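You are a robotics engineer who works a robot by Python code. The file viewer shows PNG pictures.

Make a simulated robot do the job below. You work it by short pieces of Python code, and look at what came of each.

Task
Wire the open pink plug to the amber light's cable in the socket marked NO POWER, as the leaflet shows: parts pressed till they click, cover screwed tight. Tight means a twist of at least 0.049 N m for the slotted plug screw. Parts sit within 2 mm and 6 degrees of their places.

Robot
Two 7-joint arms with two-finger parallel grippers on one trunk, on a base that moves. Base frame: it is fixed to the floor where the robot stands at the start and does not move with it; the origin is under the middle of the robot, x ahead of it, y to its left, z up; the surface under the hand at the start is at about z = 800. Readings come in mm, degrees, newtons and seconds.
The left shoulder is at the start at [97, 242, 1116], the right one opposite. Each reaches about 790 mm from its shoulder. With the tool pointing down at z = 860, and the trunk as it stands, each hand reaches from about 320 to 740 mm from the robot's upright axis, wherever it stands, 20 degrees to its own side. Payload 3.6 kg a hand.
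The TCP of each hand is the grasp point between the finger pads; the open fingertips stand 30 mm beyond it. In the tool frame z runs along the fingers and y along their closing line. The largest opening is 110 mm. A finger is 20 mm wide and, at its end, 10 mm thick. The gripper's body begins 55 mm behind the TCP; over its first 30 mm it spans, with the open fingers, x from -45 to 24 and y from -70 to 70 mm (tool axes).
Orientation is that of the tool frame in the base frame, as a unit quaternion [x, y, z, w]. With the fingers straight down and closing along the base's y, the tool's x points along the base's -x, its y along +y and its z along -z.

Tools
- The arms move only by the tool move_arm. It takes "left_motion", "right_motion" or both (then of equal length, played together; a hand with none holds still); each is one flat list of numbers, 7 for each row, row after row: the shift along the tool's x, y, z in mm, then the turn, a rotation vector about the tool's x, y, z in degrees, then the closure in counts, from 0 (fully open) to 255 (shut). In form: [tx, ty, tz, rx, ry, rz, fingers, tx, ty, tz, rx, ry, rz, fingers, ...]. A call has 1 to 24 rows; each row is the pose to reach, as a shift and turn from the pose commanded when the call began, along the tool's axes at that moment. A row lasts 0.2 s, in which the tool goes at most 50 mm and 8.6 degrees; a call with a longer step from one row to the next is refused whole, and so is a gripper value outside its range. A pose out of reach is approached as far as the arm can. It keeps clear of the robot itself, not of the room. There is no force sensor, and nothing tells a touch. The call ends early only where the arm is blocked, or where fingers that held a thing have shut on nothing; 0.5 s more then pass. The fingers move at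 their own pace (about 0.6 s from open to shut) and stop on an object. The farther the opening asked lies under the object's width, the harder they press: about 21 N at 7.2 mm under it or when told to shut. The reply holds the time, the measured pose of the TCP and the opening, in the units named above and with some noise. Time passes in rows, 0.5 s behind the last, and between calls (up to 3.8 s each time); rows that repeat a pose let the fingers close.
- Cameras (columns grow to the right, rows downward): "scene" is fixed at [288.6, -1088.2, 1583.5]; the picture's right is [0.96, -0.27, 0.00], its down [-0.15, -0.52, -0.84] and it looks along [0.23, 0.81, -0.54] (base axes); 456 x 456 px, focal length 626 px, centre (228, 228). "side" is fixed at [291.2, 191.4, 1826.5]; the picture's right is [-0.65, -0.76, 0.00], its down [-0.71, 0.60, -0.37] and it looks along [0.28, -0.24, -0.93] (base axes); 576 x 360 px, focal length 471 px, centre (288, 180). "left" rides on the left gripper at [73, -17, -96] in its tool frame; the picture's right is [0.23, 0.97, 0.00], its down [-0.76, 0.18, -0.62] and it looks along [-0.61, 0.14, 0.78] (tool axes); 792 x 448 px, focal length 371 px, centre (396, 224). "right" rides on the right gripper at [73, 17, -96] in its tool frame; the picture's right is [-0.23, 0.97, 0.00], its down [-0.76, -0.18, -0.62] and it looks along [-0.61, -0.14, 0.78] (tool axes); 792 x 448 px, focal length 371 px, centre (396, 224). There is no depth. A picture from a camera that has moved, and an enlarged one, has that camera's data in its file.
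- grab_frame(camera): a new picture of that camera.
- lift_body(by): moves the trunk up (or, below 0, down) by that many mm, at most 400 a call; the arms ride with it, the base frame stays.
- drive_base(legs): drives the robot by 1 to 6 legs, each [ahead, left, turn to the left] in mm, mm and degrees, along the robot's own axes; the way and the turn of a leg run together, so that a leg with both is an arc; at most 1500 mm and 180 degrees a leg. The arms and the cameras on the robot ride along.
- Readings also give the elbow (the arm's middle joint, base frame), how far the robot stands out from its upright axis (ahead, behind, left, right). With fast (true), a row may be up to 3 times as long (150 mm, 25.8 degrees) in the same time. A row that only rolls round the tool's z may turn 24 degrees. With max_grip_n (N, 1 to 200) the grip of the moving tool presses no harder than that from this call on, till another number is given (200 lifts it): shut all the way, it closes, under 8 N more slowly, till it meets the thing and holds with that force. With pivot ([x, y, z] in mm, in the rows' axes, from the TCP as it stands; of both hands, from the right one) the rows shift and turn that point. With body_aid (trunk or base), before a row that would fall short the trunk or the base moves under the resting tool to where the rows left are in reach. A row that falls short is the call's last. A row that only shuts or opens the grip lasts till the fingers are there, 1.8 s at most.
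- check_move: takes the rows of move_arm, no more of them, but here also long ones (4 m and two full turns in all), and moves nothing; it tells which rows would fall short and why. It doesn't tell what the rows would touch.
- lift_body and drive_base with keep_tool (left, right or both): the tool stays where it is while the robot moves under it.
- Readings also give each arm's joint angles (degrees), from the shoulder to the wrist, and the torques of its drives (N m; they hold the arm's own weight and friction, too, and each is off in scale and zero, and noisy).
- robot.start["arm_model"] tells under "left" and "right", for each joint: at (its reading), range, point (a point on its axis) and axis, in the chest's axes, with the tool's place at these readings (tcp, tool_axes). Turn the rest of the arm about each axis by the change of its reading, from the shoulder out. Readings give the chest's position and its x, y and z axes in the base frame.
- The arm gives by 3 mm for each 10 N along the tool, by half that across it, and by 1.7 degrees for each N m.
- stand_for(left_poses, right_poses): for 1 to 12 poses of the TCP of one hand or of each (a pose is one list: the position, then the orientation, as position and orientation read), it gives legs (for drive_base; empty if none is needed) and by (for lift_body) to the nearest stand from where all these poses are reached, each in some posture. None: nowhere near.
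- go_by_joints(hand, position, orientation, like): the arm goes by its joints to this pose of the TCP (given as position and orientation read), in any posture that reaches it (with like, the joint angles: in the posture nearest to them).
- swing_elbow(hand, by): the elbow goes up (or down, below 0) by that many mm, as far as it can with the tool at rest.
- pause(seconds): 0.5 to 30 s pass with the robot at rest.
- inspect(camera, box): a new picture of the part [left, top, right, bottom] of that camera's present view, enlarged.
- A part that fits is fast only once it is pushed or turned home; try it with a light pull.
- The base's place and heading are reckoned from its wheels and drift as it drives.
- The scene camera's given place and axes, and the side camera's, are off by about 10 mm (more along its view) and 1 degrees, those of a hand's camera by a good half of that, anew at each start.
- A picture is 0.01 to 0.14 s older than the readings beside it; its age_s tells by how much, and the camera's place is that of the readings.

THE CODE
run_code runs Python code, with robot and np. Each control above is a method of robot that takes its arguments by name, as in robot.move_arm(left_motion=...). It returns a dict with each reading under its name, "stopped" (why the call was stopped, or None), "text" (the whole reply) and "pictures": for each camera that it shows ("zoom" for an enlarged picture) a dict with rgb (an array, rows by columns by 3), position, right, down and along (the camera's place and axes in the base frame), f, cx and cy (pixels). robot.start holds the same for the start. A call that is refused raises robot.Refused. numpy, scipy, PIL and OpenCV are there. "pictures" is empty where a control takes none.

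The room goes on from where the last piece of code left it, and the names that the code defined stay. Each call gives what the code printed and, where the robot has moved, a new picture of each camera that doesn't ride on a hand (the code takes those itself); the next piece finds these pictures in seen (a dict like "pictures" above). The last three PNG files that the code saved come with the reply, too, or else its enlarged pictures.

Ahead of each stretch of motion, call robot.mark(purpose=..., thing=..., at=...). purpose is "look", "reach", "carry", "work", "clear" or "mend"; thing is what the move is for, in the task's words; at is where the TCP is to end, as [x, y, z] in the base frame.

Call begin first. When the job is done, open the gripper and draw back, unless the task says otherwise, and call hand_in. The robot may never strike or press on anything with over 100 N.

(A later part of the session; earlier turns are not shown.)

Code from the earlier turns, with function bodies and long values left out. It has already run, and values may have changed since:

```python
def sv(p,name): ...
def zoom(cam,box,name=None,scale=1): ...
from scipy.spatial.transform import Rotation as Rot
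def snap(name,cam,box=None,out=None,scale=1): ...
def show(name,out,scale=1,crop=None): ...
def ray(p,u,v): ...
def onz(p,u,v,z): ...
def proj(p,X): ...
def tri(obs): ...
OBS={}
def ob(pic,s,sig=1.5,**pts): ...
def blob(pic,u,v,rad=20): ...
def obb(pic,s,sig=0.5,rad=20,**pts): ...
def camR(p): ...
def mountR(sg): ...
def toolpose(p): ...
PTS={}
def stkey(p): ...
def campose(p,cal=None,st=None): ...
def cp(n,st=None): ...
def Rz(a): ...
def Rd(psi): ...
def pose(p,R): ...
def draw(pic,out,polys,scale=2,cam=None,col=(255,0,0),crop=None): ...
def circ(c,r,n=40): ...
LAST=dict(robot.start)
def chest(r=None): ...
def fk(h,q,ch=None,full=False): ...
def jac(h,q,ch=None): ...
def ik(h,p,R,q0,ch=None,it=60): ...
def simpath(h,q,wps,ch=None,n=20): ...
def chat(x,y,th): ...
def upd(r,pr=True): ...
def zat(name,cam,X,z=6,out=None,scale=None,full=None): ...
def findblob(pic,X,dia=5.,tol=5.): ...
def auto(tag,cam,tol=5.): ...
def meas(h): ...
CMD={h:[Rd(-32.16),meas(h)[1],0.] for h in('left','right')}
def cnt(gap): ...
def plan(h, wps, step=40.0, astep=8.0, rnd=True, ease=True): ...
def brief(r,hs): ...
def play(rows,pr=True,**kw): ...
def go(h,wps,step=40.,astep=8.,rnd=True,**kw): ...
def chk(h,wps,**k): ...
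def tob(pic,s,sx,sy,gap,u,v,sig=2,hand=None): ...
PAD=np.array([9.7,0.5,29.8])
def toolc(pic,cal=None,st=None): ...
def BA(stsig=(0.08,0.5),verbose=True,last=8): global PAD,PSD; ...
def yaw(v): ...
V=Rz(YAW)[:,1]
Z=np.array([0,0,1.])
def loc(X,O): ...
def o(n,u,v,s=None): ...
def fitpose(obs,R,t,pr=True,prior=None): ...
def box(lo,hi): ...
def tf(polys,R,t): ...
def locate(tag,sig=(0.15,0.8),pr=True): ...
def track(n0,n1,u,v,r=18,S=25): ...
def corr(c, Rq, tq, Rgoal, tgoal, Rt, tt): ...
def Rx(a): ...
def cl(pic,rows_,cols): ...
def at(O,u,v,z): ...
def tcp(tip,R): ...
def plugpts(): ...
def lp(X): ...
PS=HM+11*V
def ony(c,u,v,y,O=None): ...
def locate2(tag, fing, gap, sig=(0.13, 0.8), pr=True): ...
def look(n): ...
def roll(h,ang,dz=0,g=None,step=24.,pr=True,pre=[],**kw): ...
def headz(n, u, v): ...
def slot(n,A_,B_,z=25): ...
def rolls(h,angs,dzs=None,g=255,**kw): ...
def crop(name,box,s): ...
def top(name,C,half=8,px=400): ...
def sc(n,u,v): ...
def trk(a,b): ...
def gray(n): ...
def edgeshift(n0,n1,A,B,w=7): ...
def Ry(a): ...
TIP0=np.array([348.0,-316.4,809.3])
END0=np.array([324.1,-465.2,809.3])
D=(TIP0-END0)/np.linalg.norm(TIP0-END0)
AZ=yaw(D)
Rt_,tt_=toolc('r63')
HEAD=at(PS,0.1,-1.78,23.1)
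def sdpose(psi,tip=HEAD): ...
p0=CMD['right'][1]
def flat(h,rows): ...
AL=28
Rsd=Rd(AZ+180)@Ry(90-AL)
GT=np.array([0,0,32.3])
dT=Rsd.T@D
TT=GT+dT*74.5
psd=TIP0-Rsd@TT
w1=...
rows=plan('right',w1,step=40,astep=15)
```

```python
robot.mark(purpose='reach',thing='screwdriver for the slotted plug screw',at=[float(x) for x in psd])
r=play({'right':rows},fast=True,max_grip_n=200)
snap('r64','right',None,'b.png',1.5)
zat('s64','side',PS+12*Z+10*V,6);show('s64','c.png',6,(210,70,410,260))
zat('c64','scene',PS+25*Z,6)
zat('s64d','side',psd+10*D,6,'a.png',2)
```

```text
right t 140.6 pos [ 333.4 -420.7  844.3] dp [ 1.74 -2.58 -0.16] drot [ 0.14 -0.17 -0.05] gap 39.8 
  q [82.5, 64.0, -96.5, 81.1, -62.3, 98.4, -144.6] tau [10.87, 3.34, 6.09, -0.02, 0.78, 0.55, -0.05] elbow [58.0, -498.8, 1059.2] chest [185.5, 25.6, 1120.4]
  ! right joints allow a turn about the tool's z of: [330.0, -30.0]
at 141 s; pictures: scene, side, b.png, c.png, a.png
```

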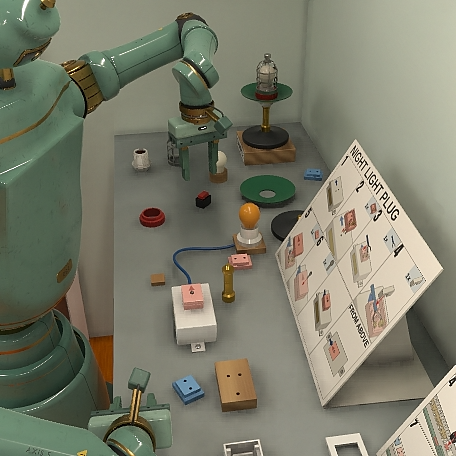

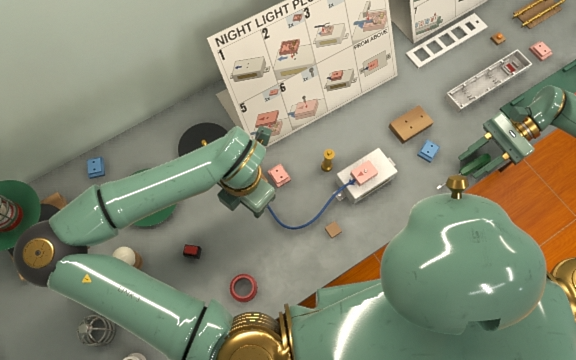

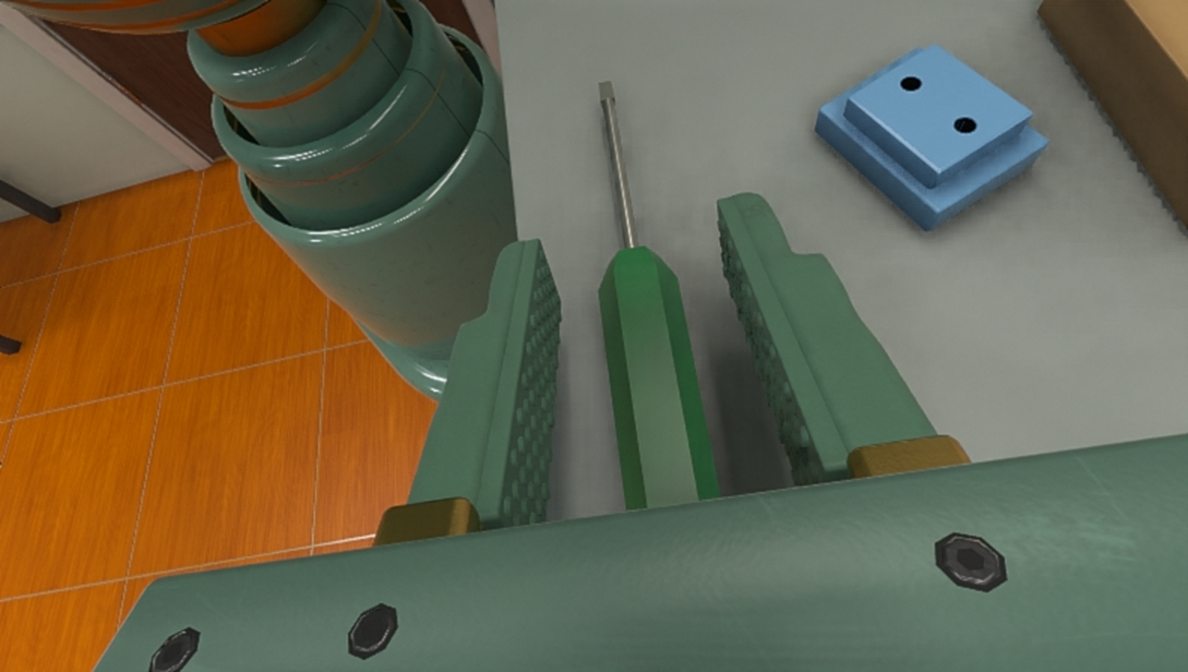

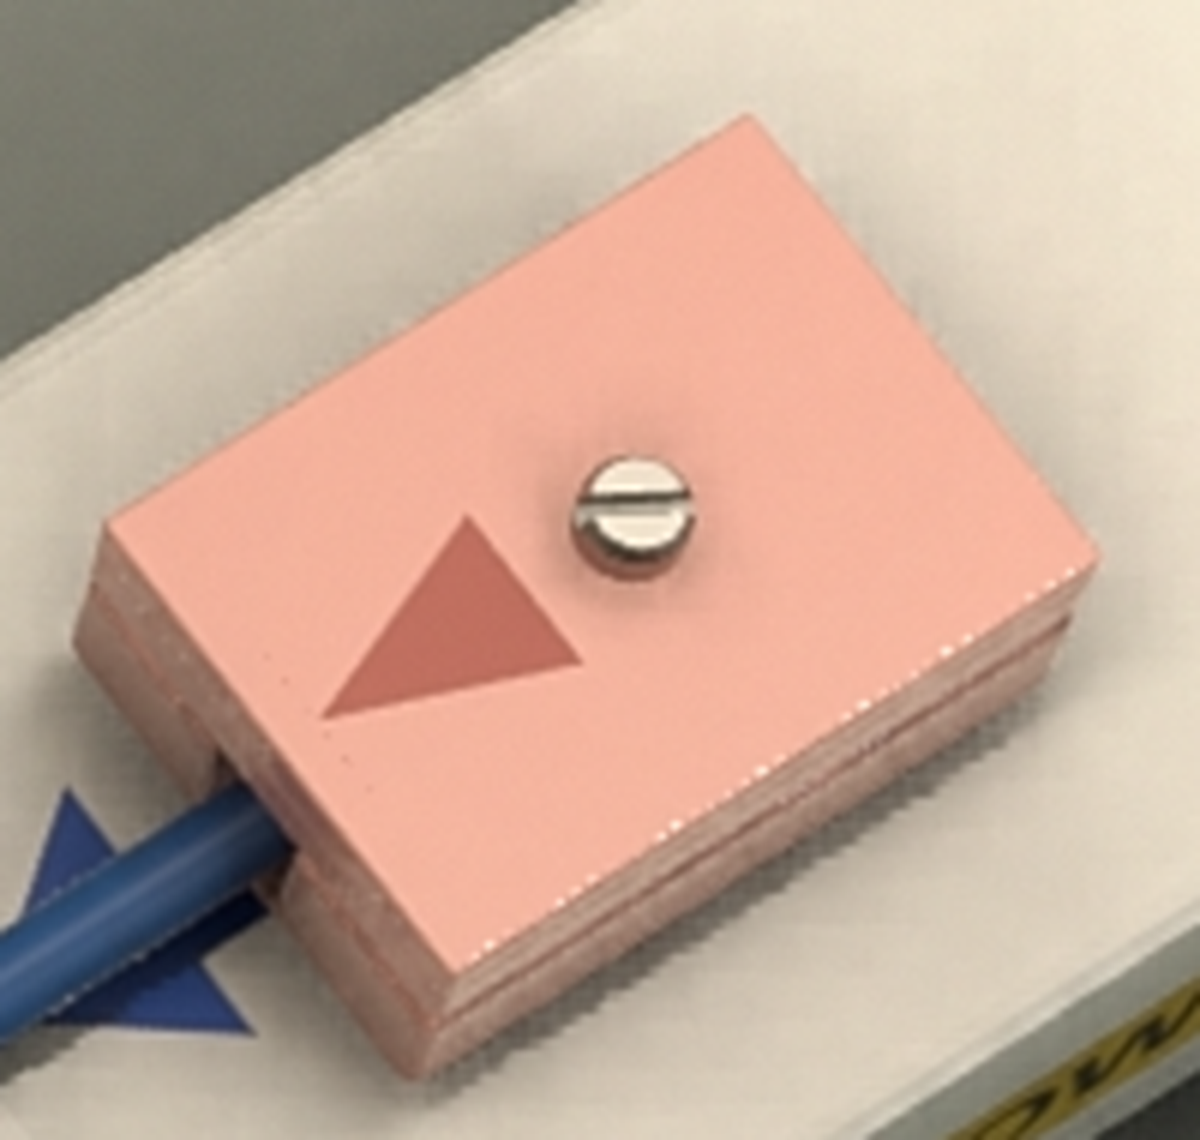

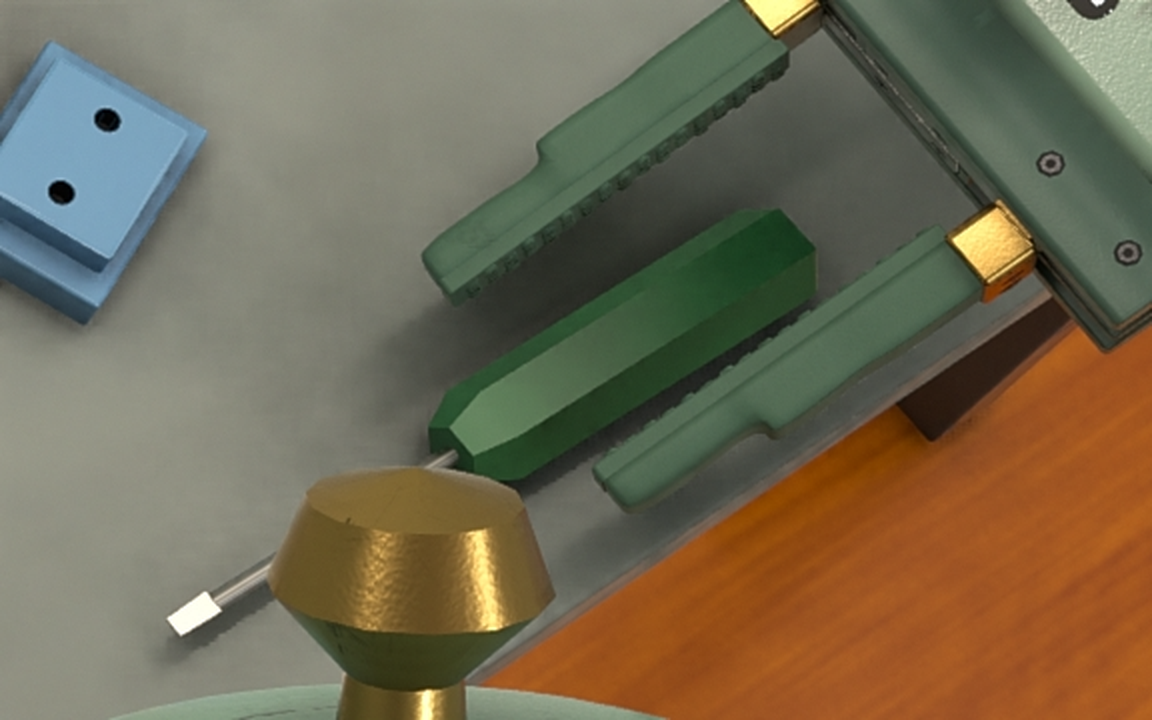

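```python
print(PAD)
for k in('t1','t2','bu1','bu2','b2f','b1f'): print(k,proj(cp('r64'),PTS[k])*1.5)
Rt_,tt_=toolc('r64')
for s in(1,-1): print(proj(cp('s64d'),tt_+Rt_@[10,s*19.9,30])*2,proj(cp('r64'),tt_+Rt_@[10,s*19.9,30])*1.5)
zat('r64t','right',TIP0,6,'a.png')
```

```text
[ 9.73  0.87 29.78]
t1 [601.23  87.15]
t2 [613.4   84.75]
bu1 [967.57 131.37]
bu2 [913.33  89.55]
b2f [1039.     16.47]
b1f [1207.4   261.63]
[451.64 301.16] [712.14 199.  ]
[587.08 466.73] [542.72 235.8 ]
at 141 s; pictures: a.png
```

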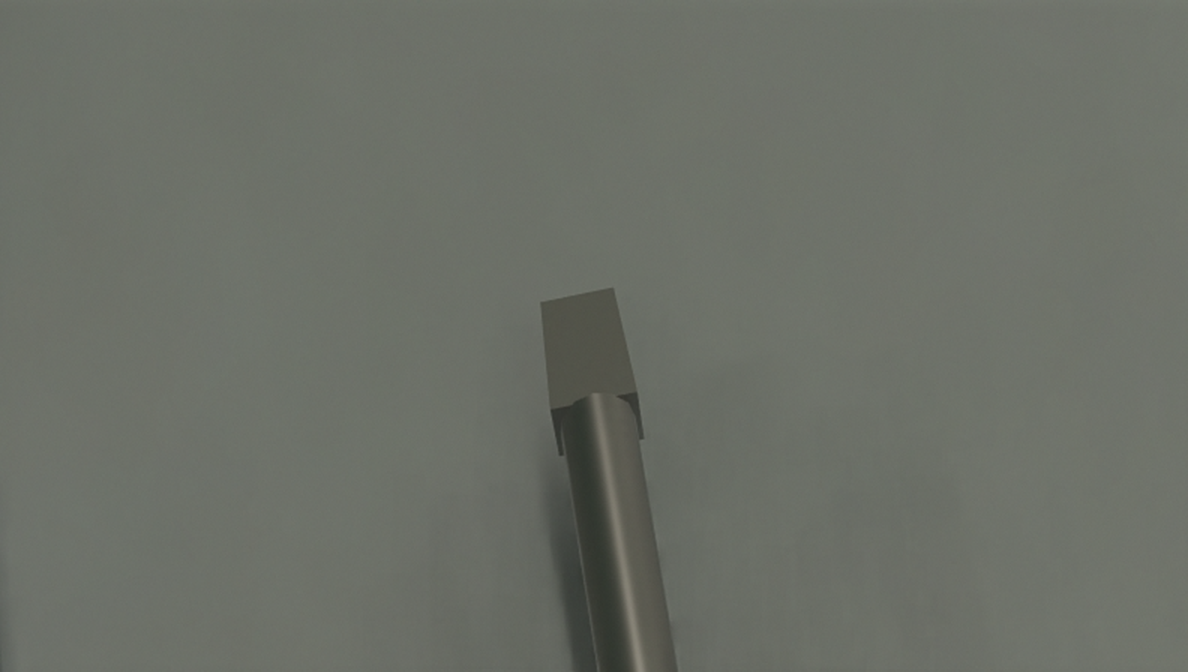

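```python
for n,k,u,v,s in(('r64t','t1',541,302,1.5),('r64t','t2',613,288,1.5),('r64','bu1',965,125.5,.5),('r64','bu2',911,84,.5),('r64','b2f',1038,13,1)):
    OBS[(n,k)]=(u/1.5,v/1.5,s)
Rt_,tt_=locate2('r64',[('s64d',1,1,451,301),('s64d',1,-1,595,466)],39.8,sig=(0.2,1.2))
print('err',tt_-CMD['right'][1])
```

```text
r64 st [-0.04 -0.1  -0.16 -0.34 -0.96 -0.94] res [ 0.43 -0.03  0.88 -0.26  0.78  0.18  0.35  0.14 -0.94 -0.92  0.62 -4.66 -2.24  1.98] tcp [ 332.02 -419.65  842.69] -cmd [ 0.36 -1.54 -1.78] [ 0.18 -0.24 -0.24]
err [ 0.36 -1.54 -1.78]
at 141 s; pictures: none, as the robot has not moved
```

```python
esd=tt_-CMD['right'][1];pk=psd-esd+[0,0,0.2];p0=CMD['right'][1]
r=play({'right':[(pk+[0,0,9],Rsd,cnt(36)),(pk+[0,0,2.5],Rsd,cnt(31)),(pk,Rsd,cnt(31)),(pk,Rsd,255)]},max_grip_n=15)
snap('r65','right',None,'b.png',1.5);zat('r65t','right',TIP0,6,'c.png');zat('s65d','side',psd+10*D,6,'a.png',2)
```

```text
right t 142.2 pos [ 331.3 -417.1  825.9] dp [-0.01 -0.52 -0.54] drot [-0.16  0.17  0.04] gap 20.6 
  q [80.5, 62.7, -96.7, 79.4, -62.3, 97.0, -145.6] tau [12.15, 4.62, 6.26, 0.3, 0.81, 0.74, 0.02] elbow [67.1, -493.9, 1051.2] chest [185.5, 25.7, 1120.3]
  ! right joints allow a turn about the tool's z of: [330.0, -30.0]
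at 142 s; pictures: scene, side, b.png, c.png, a.png
```

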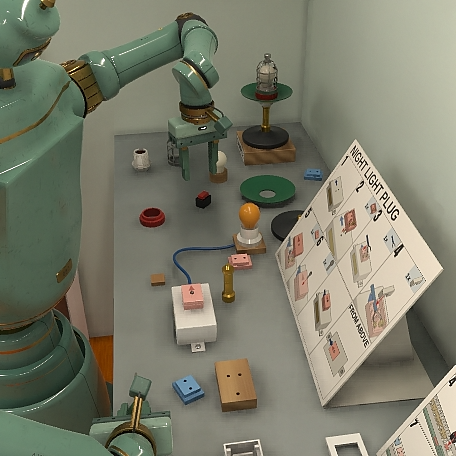

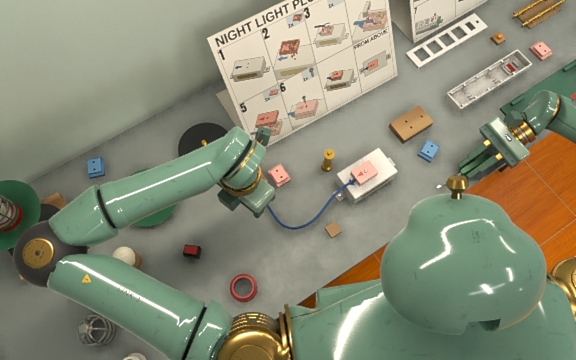

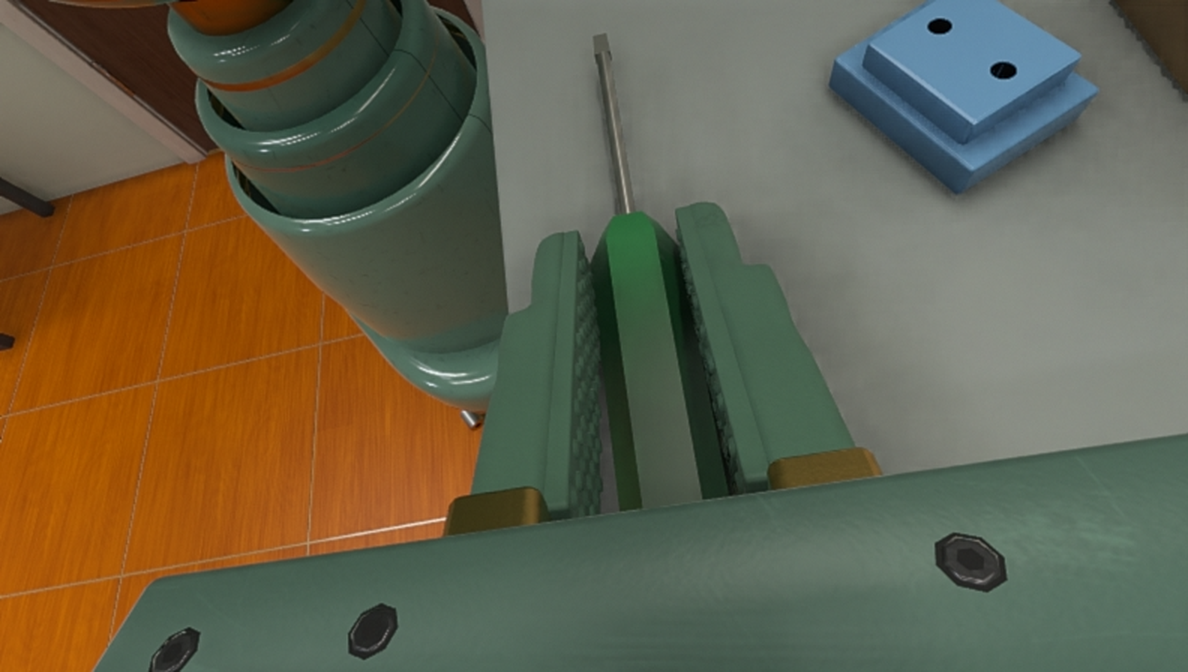

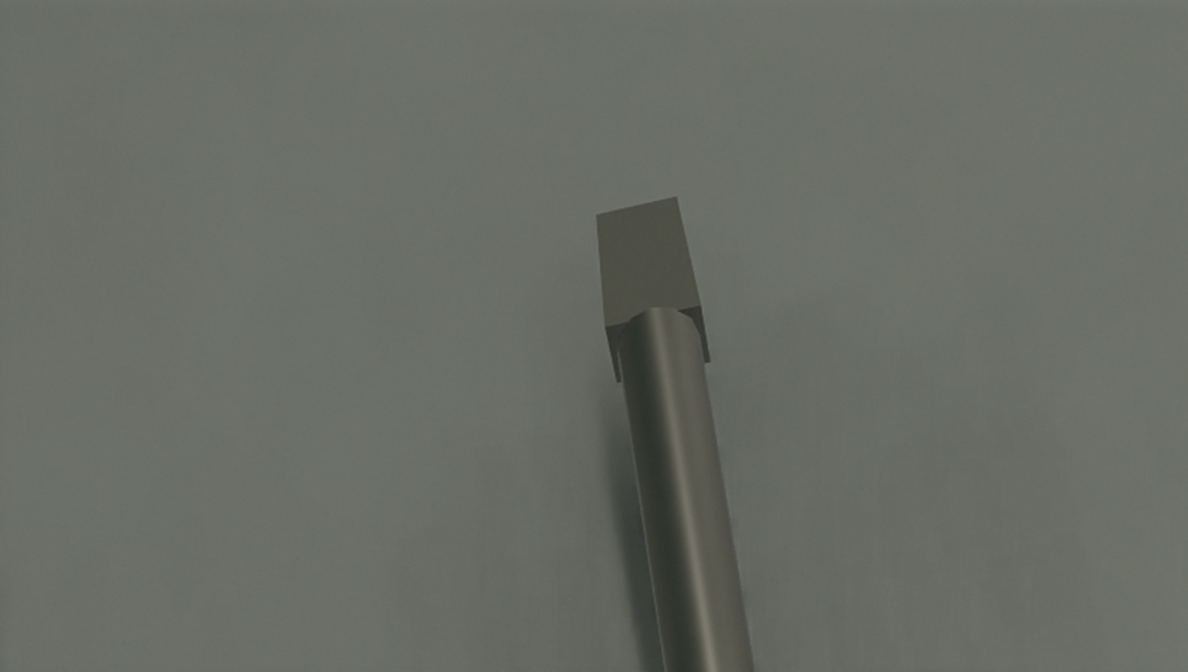

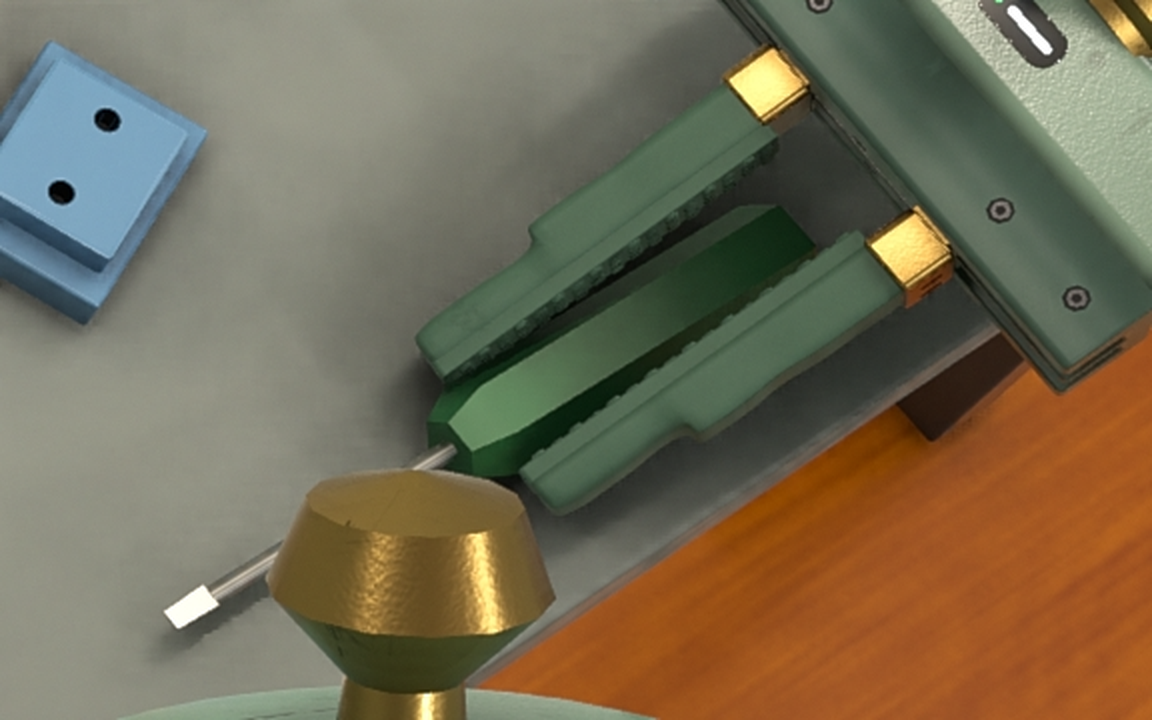

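```python
SDHOME=[CMD['right'][1].copy(),CMD['right'][0].copy()]
TB=[333,0,465,75];snap('r65b','right',TB)
def sdpose(psi,tip): 
    R=Rd(psi)@Ry(-AL);return tip-R@TT,R
def tiprows(wps,**k):
    R,p,g=CMD['right'];CMD['right']=[R,p+R@TT,g]
    try: rows=plan('right',wps,**k)
    finally: CMD['right']=[R,p,g]
    return [(a-b@TT,b,c) for a,b,c in rows]
c_=cp('s64');SL=yaw(onz(c_,210+588/6,70+498/6,864)-onz(c_,210+685/6,70+493/6,864))%180;print('slot yaw',SL, loc(onz(c_,210+636/6,70+504/6,864),PS))
PSI=-36.
pH,RH=sdpose(PSI,HEAD+9*Z)
robot.mark(purpose='carry',thing='screwdriver to the slotted plug screw',at=[float(x) for x in pH])
p0=CMD['right'][1]
r=play({'right':[(p0+[0,0,5],Rsd,255),(p0+[3,0,16],Rsd,255),(p0+[8,0,26],Rsd,255)]},max_grip_n=200)
snap('r66b','right',TB,'a.png',1.5);snap('r66','right',None,'b.png',1.5)
u,v=proj(cp('r65b'),onz(*o('r65t',637,206),809.5))
try: d,m=track('r65b','r66b',u,v,r=45,S=60)
except Exception as e: d,m=np.array([99,99]),0
print(d,m)
rows=tiprows([([385,-300,880],Rd(AZ+185)@Ry(42),255),([450,-225,892],Rd(-50)@Ry(-15),255),(HEAD+22*Z,RH,255),(HEAD+9*Z,RH,255)],step=30,astep=8)
print(len(rows),robot.check_move(right_motion=flat('right',rows))['text'])
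if not r['stopped'] and m>0.85 and np.abs(d).max()<30:
    r=play({'right':rows})
    snap('r67b','right',TB,'a.png',1.5);snap('r67','right',None,'b.png',1.5);zat('c67','scene',PS+25*Z,6,'c.png',2)
```

```text
slot yaw 52.34855330176956 [-0.01 -1.7  23.17]
right t 143.3 pos [ 339.1 -416.4  852.4] dp [-0.21  0.18 -0.04] drot [-0.19  0.22 -0.03] gap 20.8 
  q [83.0, 63.8, -95.4, 82.1, -63.0, 98.1, -142.2] tau [12.54, 3.71, 6.67, 0.28, 0.99, 0.55, 0.0] elbow [58.4, -497.8, 1057.6] chest [185.6, 25.6, 1120.3]
  ! right joints allow a turn about the tool's z of: [330.0, -30.0]
[-0.33  0.03] 0.99334913
16 every row is in reach
right t 147.0 pos [ 465.5 -190.6  975.7] dp [ 1.17  0.67 -0.25] drot [ 0.29  0.15 -0.09] gap 20.8 
  q [126.8, 16.2, -105.2, 126.3, -131.1, 96.8, -94.2] tau [12.93, 2.11, 5.93, -1.87, -0.33, 0.08, -0.02] elbow [282.7, -391.8, 1236.3] chest [186.4, 25.7, 1118.8]
  ! right joints allow a turn about the tool's z of: [290.0, -90.0]
at 147 s; pictures: scene, side, a.png, b.png, c.png
```

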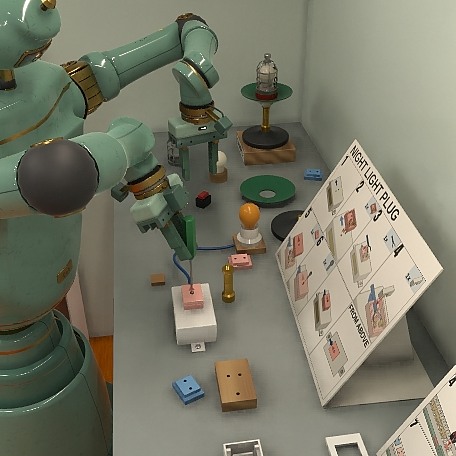

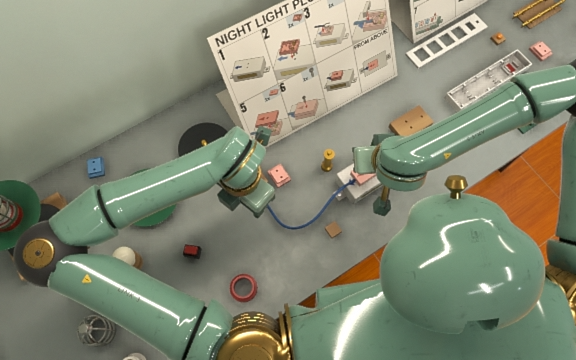

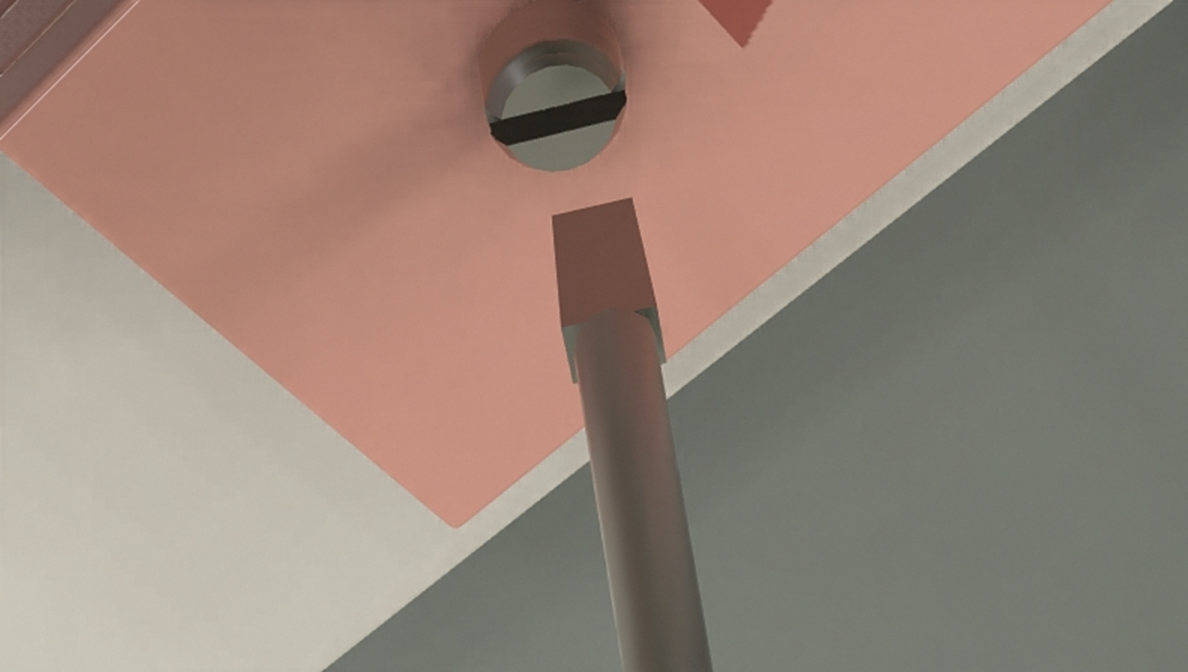

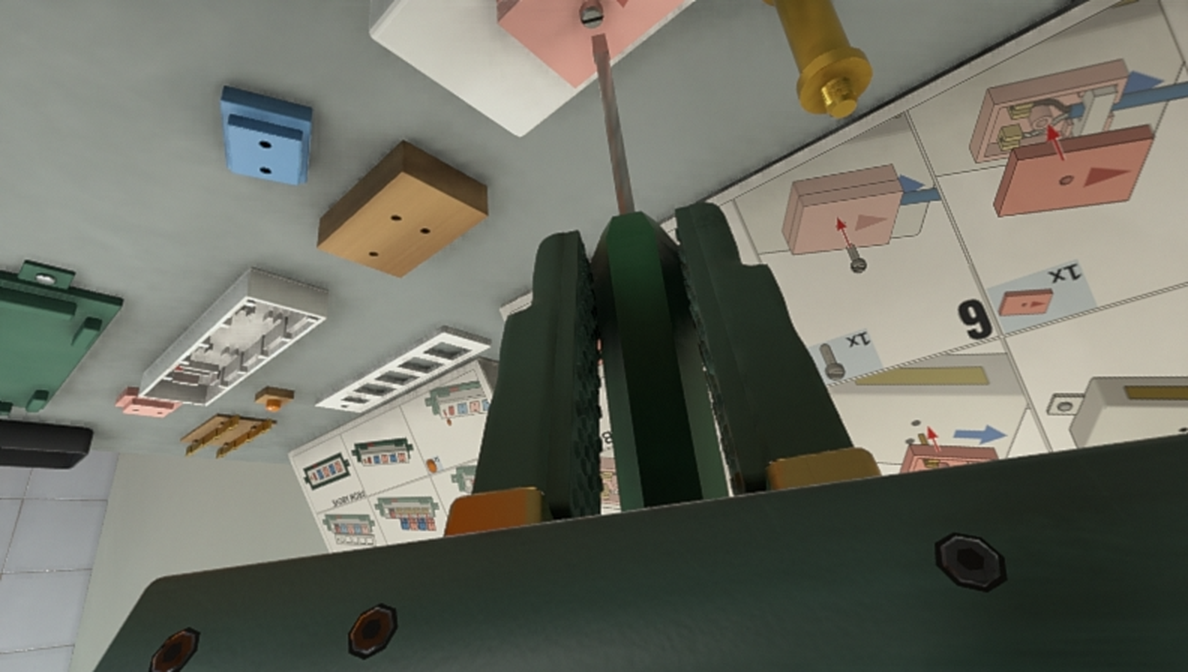

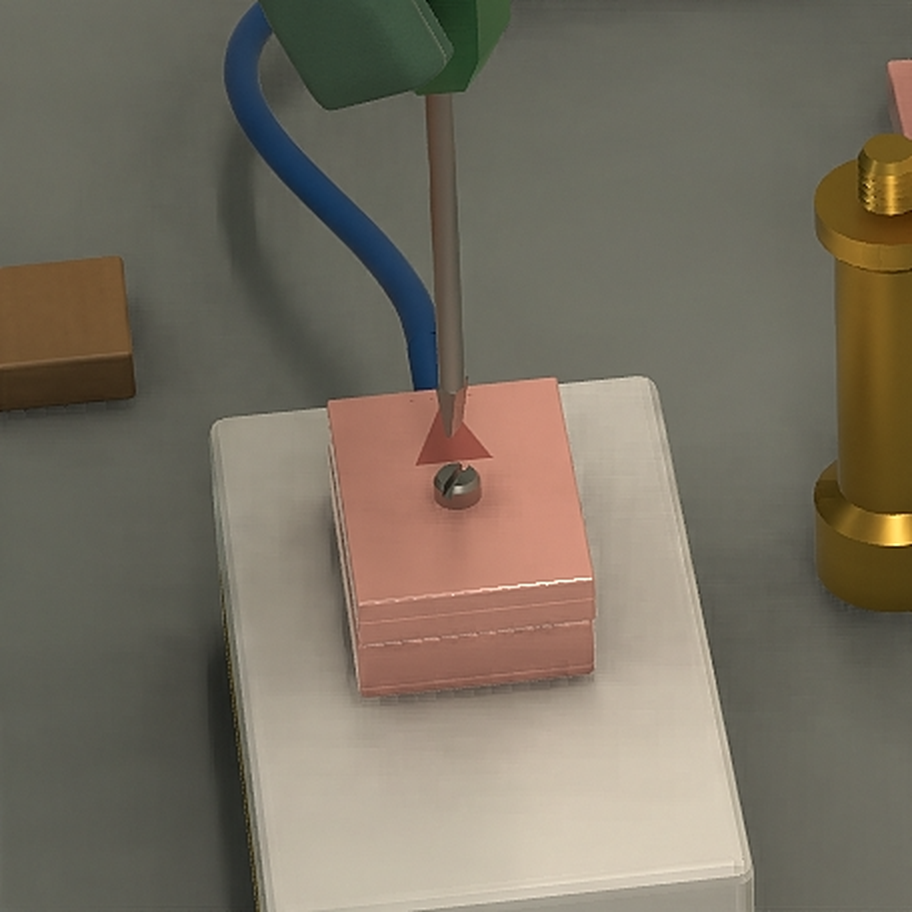

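```python
show('c67','a.png',14,(195,180,265,260));show('r67b','b.png',5,(300,0,480,230))
```

```text
at 147 s; pictures: a.png, b.png
```

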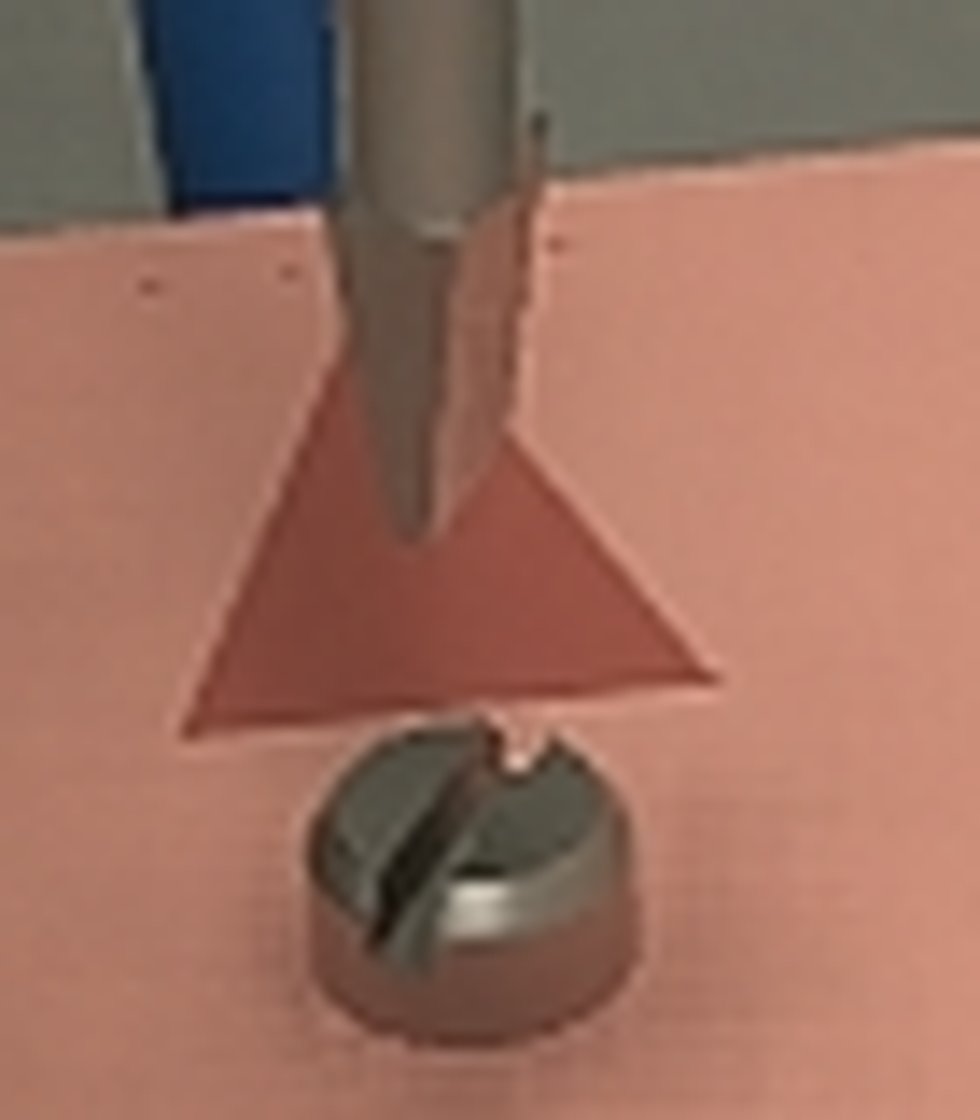

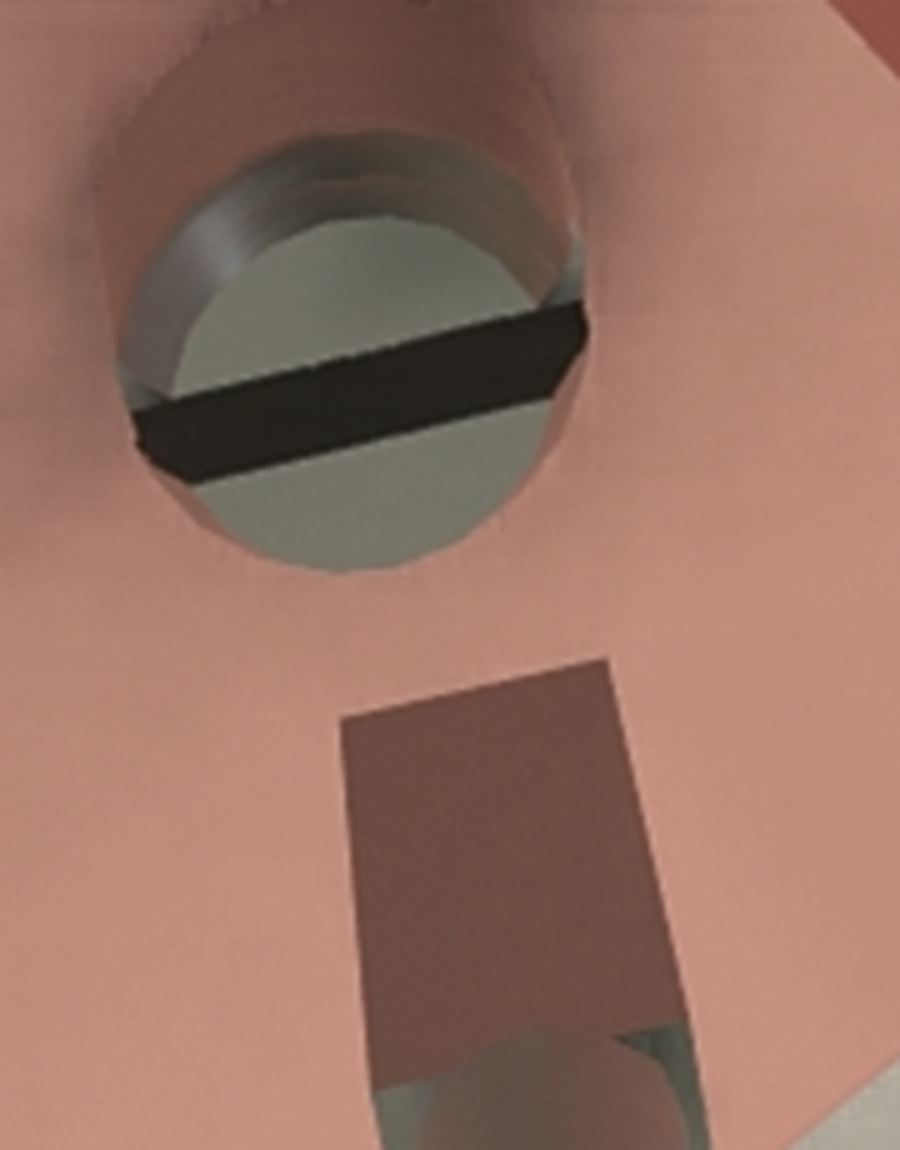

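```python
def hb(n,u,v): return (cp('r%db'%n),300+u/5,v/5)
def sb(n,u,v): return (cp('c%d'%n),195+u/14,180+v/14)
def reltri(n,hh,hs,th,ts):
    out=[]
    for (c,u,v),(_,u2,v2) in((hb(n,*hh),hb(n,*th)),(sb(n,*hs),sb(n,*ts))):
        c=dict(c);p,d=ray(c,u,v);c['position']=p+(HEAD-p)-d*((HEAD-p)@d);out.append((c,u2,v2))
    return tri(out),out[0][0]
(X,e),ch_=reltri(67,(363.5,397.5),(470,800),(340,718),(397,538))
X2=onz(ch_,300+608/5,658/5,X[2]);H=Rz(PSI)@[1,0,0];W=Rz(PSI)@[0,1,0]
tipc=(X+X2)/2+0.4*H;print(e,'width',np.linalg.norm(X2-X),'blade yaw',yaw(X2-X),'offset h,w,z',(tipc-HEAD)@H,(tipc-HEAD)@W,(tipc-HEAD)[2])
S4=[onz(ch_,300+u/5,v/5,HEAD[2]) for u,v in((172,398),(540,308),(552,398),(190,486))];print('slot yaw',yaw(S4[1]-S4[0]),yaw(S4[2]-S4[3]),'slot width',(S4[3]-S4[0])@H,(S4[2]-S4[1])@H)
Rt_,tt_=toolc('r67');print('tip in tool',Rt_.T@(tipc-(ch_['position']-cp('r67b')['position'])-tt_),TT)
```

```text
[0.02, 0.02] width 4.061826758070359 blade yaw 51.262774912823524 offset h,w,z -0.4259795373921608 0.967063984630545 7.8535360110564625
slot yaw 52.052251740932164 52.02276404330319 slot width 1.505941089612638 1.5072001963150659
tip in tool [35.47  0.18 98.28] [34.98 -0.   98.08]
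at 147 s; pictures: none, as the robot has not moved
```

```python
TT=np.array([35.47,0.18,98.28])
def tipcmd(): return CMD['right'][1]+CMD['right'][0]@TT
def tipmove(steps,**kw): # (shift, yaw) from the present command, about the tip
    T0=tipcmd();R0_=CMD['right'][0]
    return play({'right':[(T0+np.array(d)-Rz(a)@R0_@TT,Rz(a)@R0_,255) for d,a in steps]},**kw)
def look2(n):
    snap('r%db'%n,'right',TB);snap('r%d'%n,'right',None,'c.png',1.5);zat('c%d'%n,'scene',PS+25*Z,6)
    show('c%d'%n,'a.png',14,(195,180,265,260));show('r%db'%n,'b.png',5,(300,0,480,230))
d=0.43*H-0.97*W
robot.mark(purpose='work',thing='slotted plug screw',at=[float(x) for x in CMD['right'][1]+d-9.5*Z])
r=tipmove([(d-3.5*Z,0.5),(d-6.2*Z,0.5)]);look2(68)
```

```text
right t 147.8 pos [ 463.  -193.   968.5] dp [-1.03 -0.59 -1.25] drot [ 0.26  0.08 -0.1 ] gap 20.8 
  q [126.1, 16.4, -106.0, 126.9, -132.1, 96.1, -93.8] tau [12.28, 1.78, 5.89, -1.94, -0.41, -0.04, -0.06] elbow [281.9, -388.9, 1231.0] chest [186.4, 25.7, 1118.8]
  ! right joints allow a turn about the tool's z of: [290.0, -90.0]
at 148 s; pictures: scene, side, c.png, a.png, b.png
```

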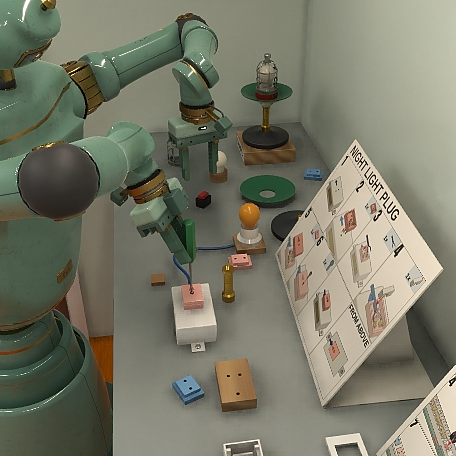

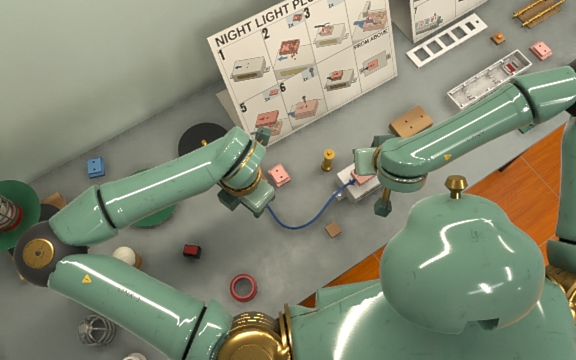

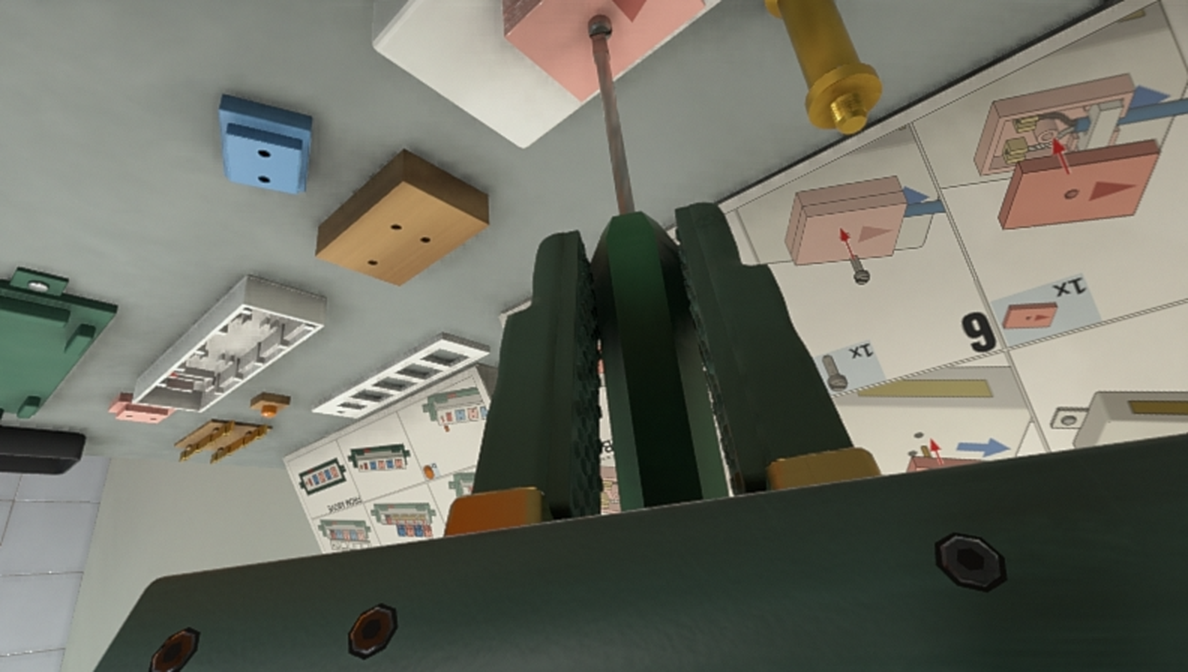

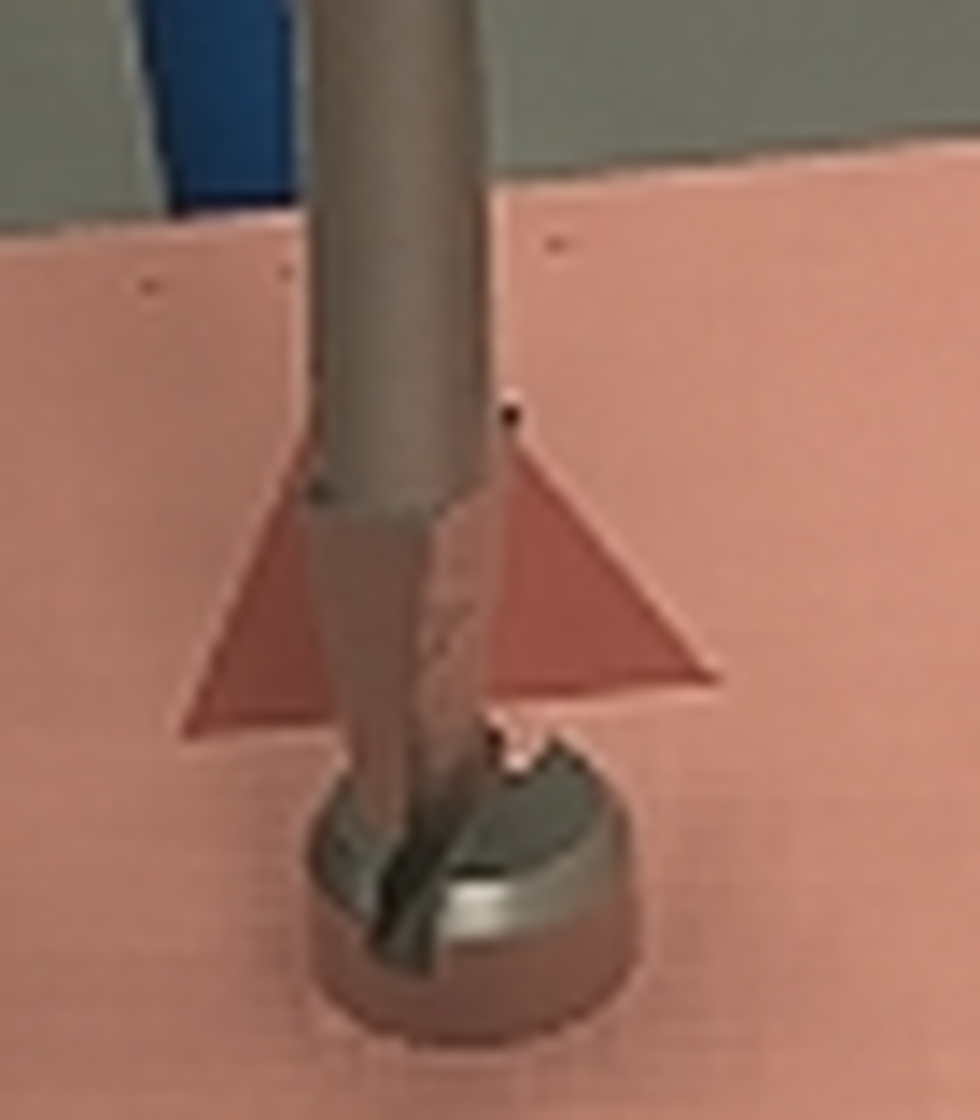

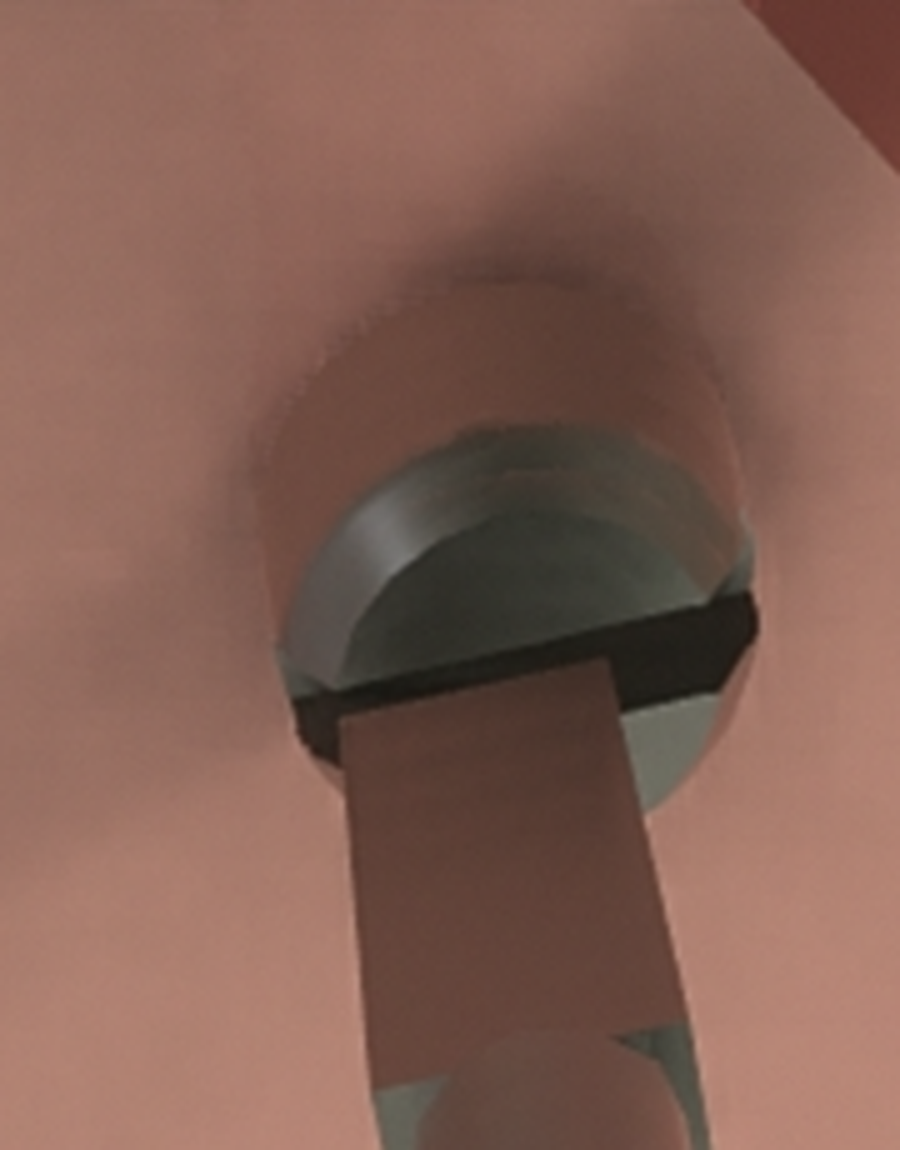

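```python
def off(n,hh,ts,th=(340,718),th2=(608,658),hs=(470,800)):
    (X,e),ch_=reltri(n,hh,hs,th,ts);X2=onz(ch_,300+th2[0]/5,th2[1]/5,X[2]);tipc=(X+X2)/2+0.4*H
    print(e,'blade yaw',yaw(X2-X),'offset h,w,z',np.round([(tipc-HEAD)@H,(tipc-HEAD)@W,(tipc-HEAD)[2]],2),'tip-cmd h,w,z',np.round([(tipc-tipcmd())@H,(tipc-tipcmd())@W,(tipc-tipcmd())[2]],2));return tipc-HEAD
e68=off(68,(529,691),(368,830))
print(track('c67','c68',220,42,r=20,S=30))
```

```text
[0.01, 0.01] blade yaw 51.43682109695736 offset h,w,z [-0.69 -0.76  1.01] tip-cmd h,w,z [-0.78  0.03 -1.38]
Traceback (most recent call last):
  File "code117", line 5, in <module>
    print(track('c67','c68',220,42,r=20,S=30))
          ~~~~~^^^^^^^^^^^^^^^^^^^^^^^^^^^^^^
  File "code39", line 5, in track
    T=A[v-r:v+r+1,u-r:u+r+1];M=cv2.matchTemplate(B[v1-r-S:v1+r+S+1,u1-r-S:u1+r+S+1],T,cv2.TM_CCOEFF_NORMED);j,i=np.unravel_index(M.argmax(),M.shape)
                               ~~~~~~~~~~~~~~~~~^^^^^^^^^^^^^^^^^^^^^^^^^^^^^^^^^^^^^^^^^^^^^^^^^^^^^^^^^^^
cv2.error: OpenCV(4.12.0) /io/opencv/modules/imgproc/src/templmatch.cpp:1179: error: (-215:Assertion failed) _img.size().height <= _templ.size().height && _img.size().width <= _templ.size().width in function 'matchTemplate'
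at 148 s; pictures: none, as the robot has not moved
```

```python
d=0.7*H+0.76*W
r=tipmove([(d,0.3),(d-0.6*Z,0.3),(d-2.4*Z,0.3)]);look2(69)
```

```text
right t 148.6 pos [ 465.5 -191.8  968.1] dp [0.5  0.47 0.75] drot [-0.01 -0.42  0.07] gap 20.8 
  q [126.0, 16.3, -106.3, 127.0, -132.9, 95.8, -93.5] tau [11.26, 0.65, 4.77, -1.5, -0.22, -0.02, -0.03] elbow [281.2, -393.4, 1228.0] chest [186.3, 25.8, 1118.8]
  ! right joints allow a turn about the tool's z of: [290.0, -90.0]
at 149 s; pictures: scene, side, c.png, a.png, b.png
```

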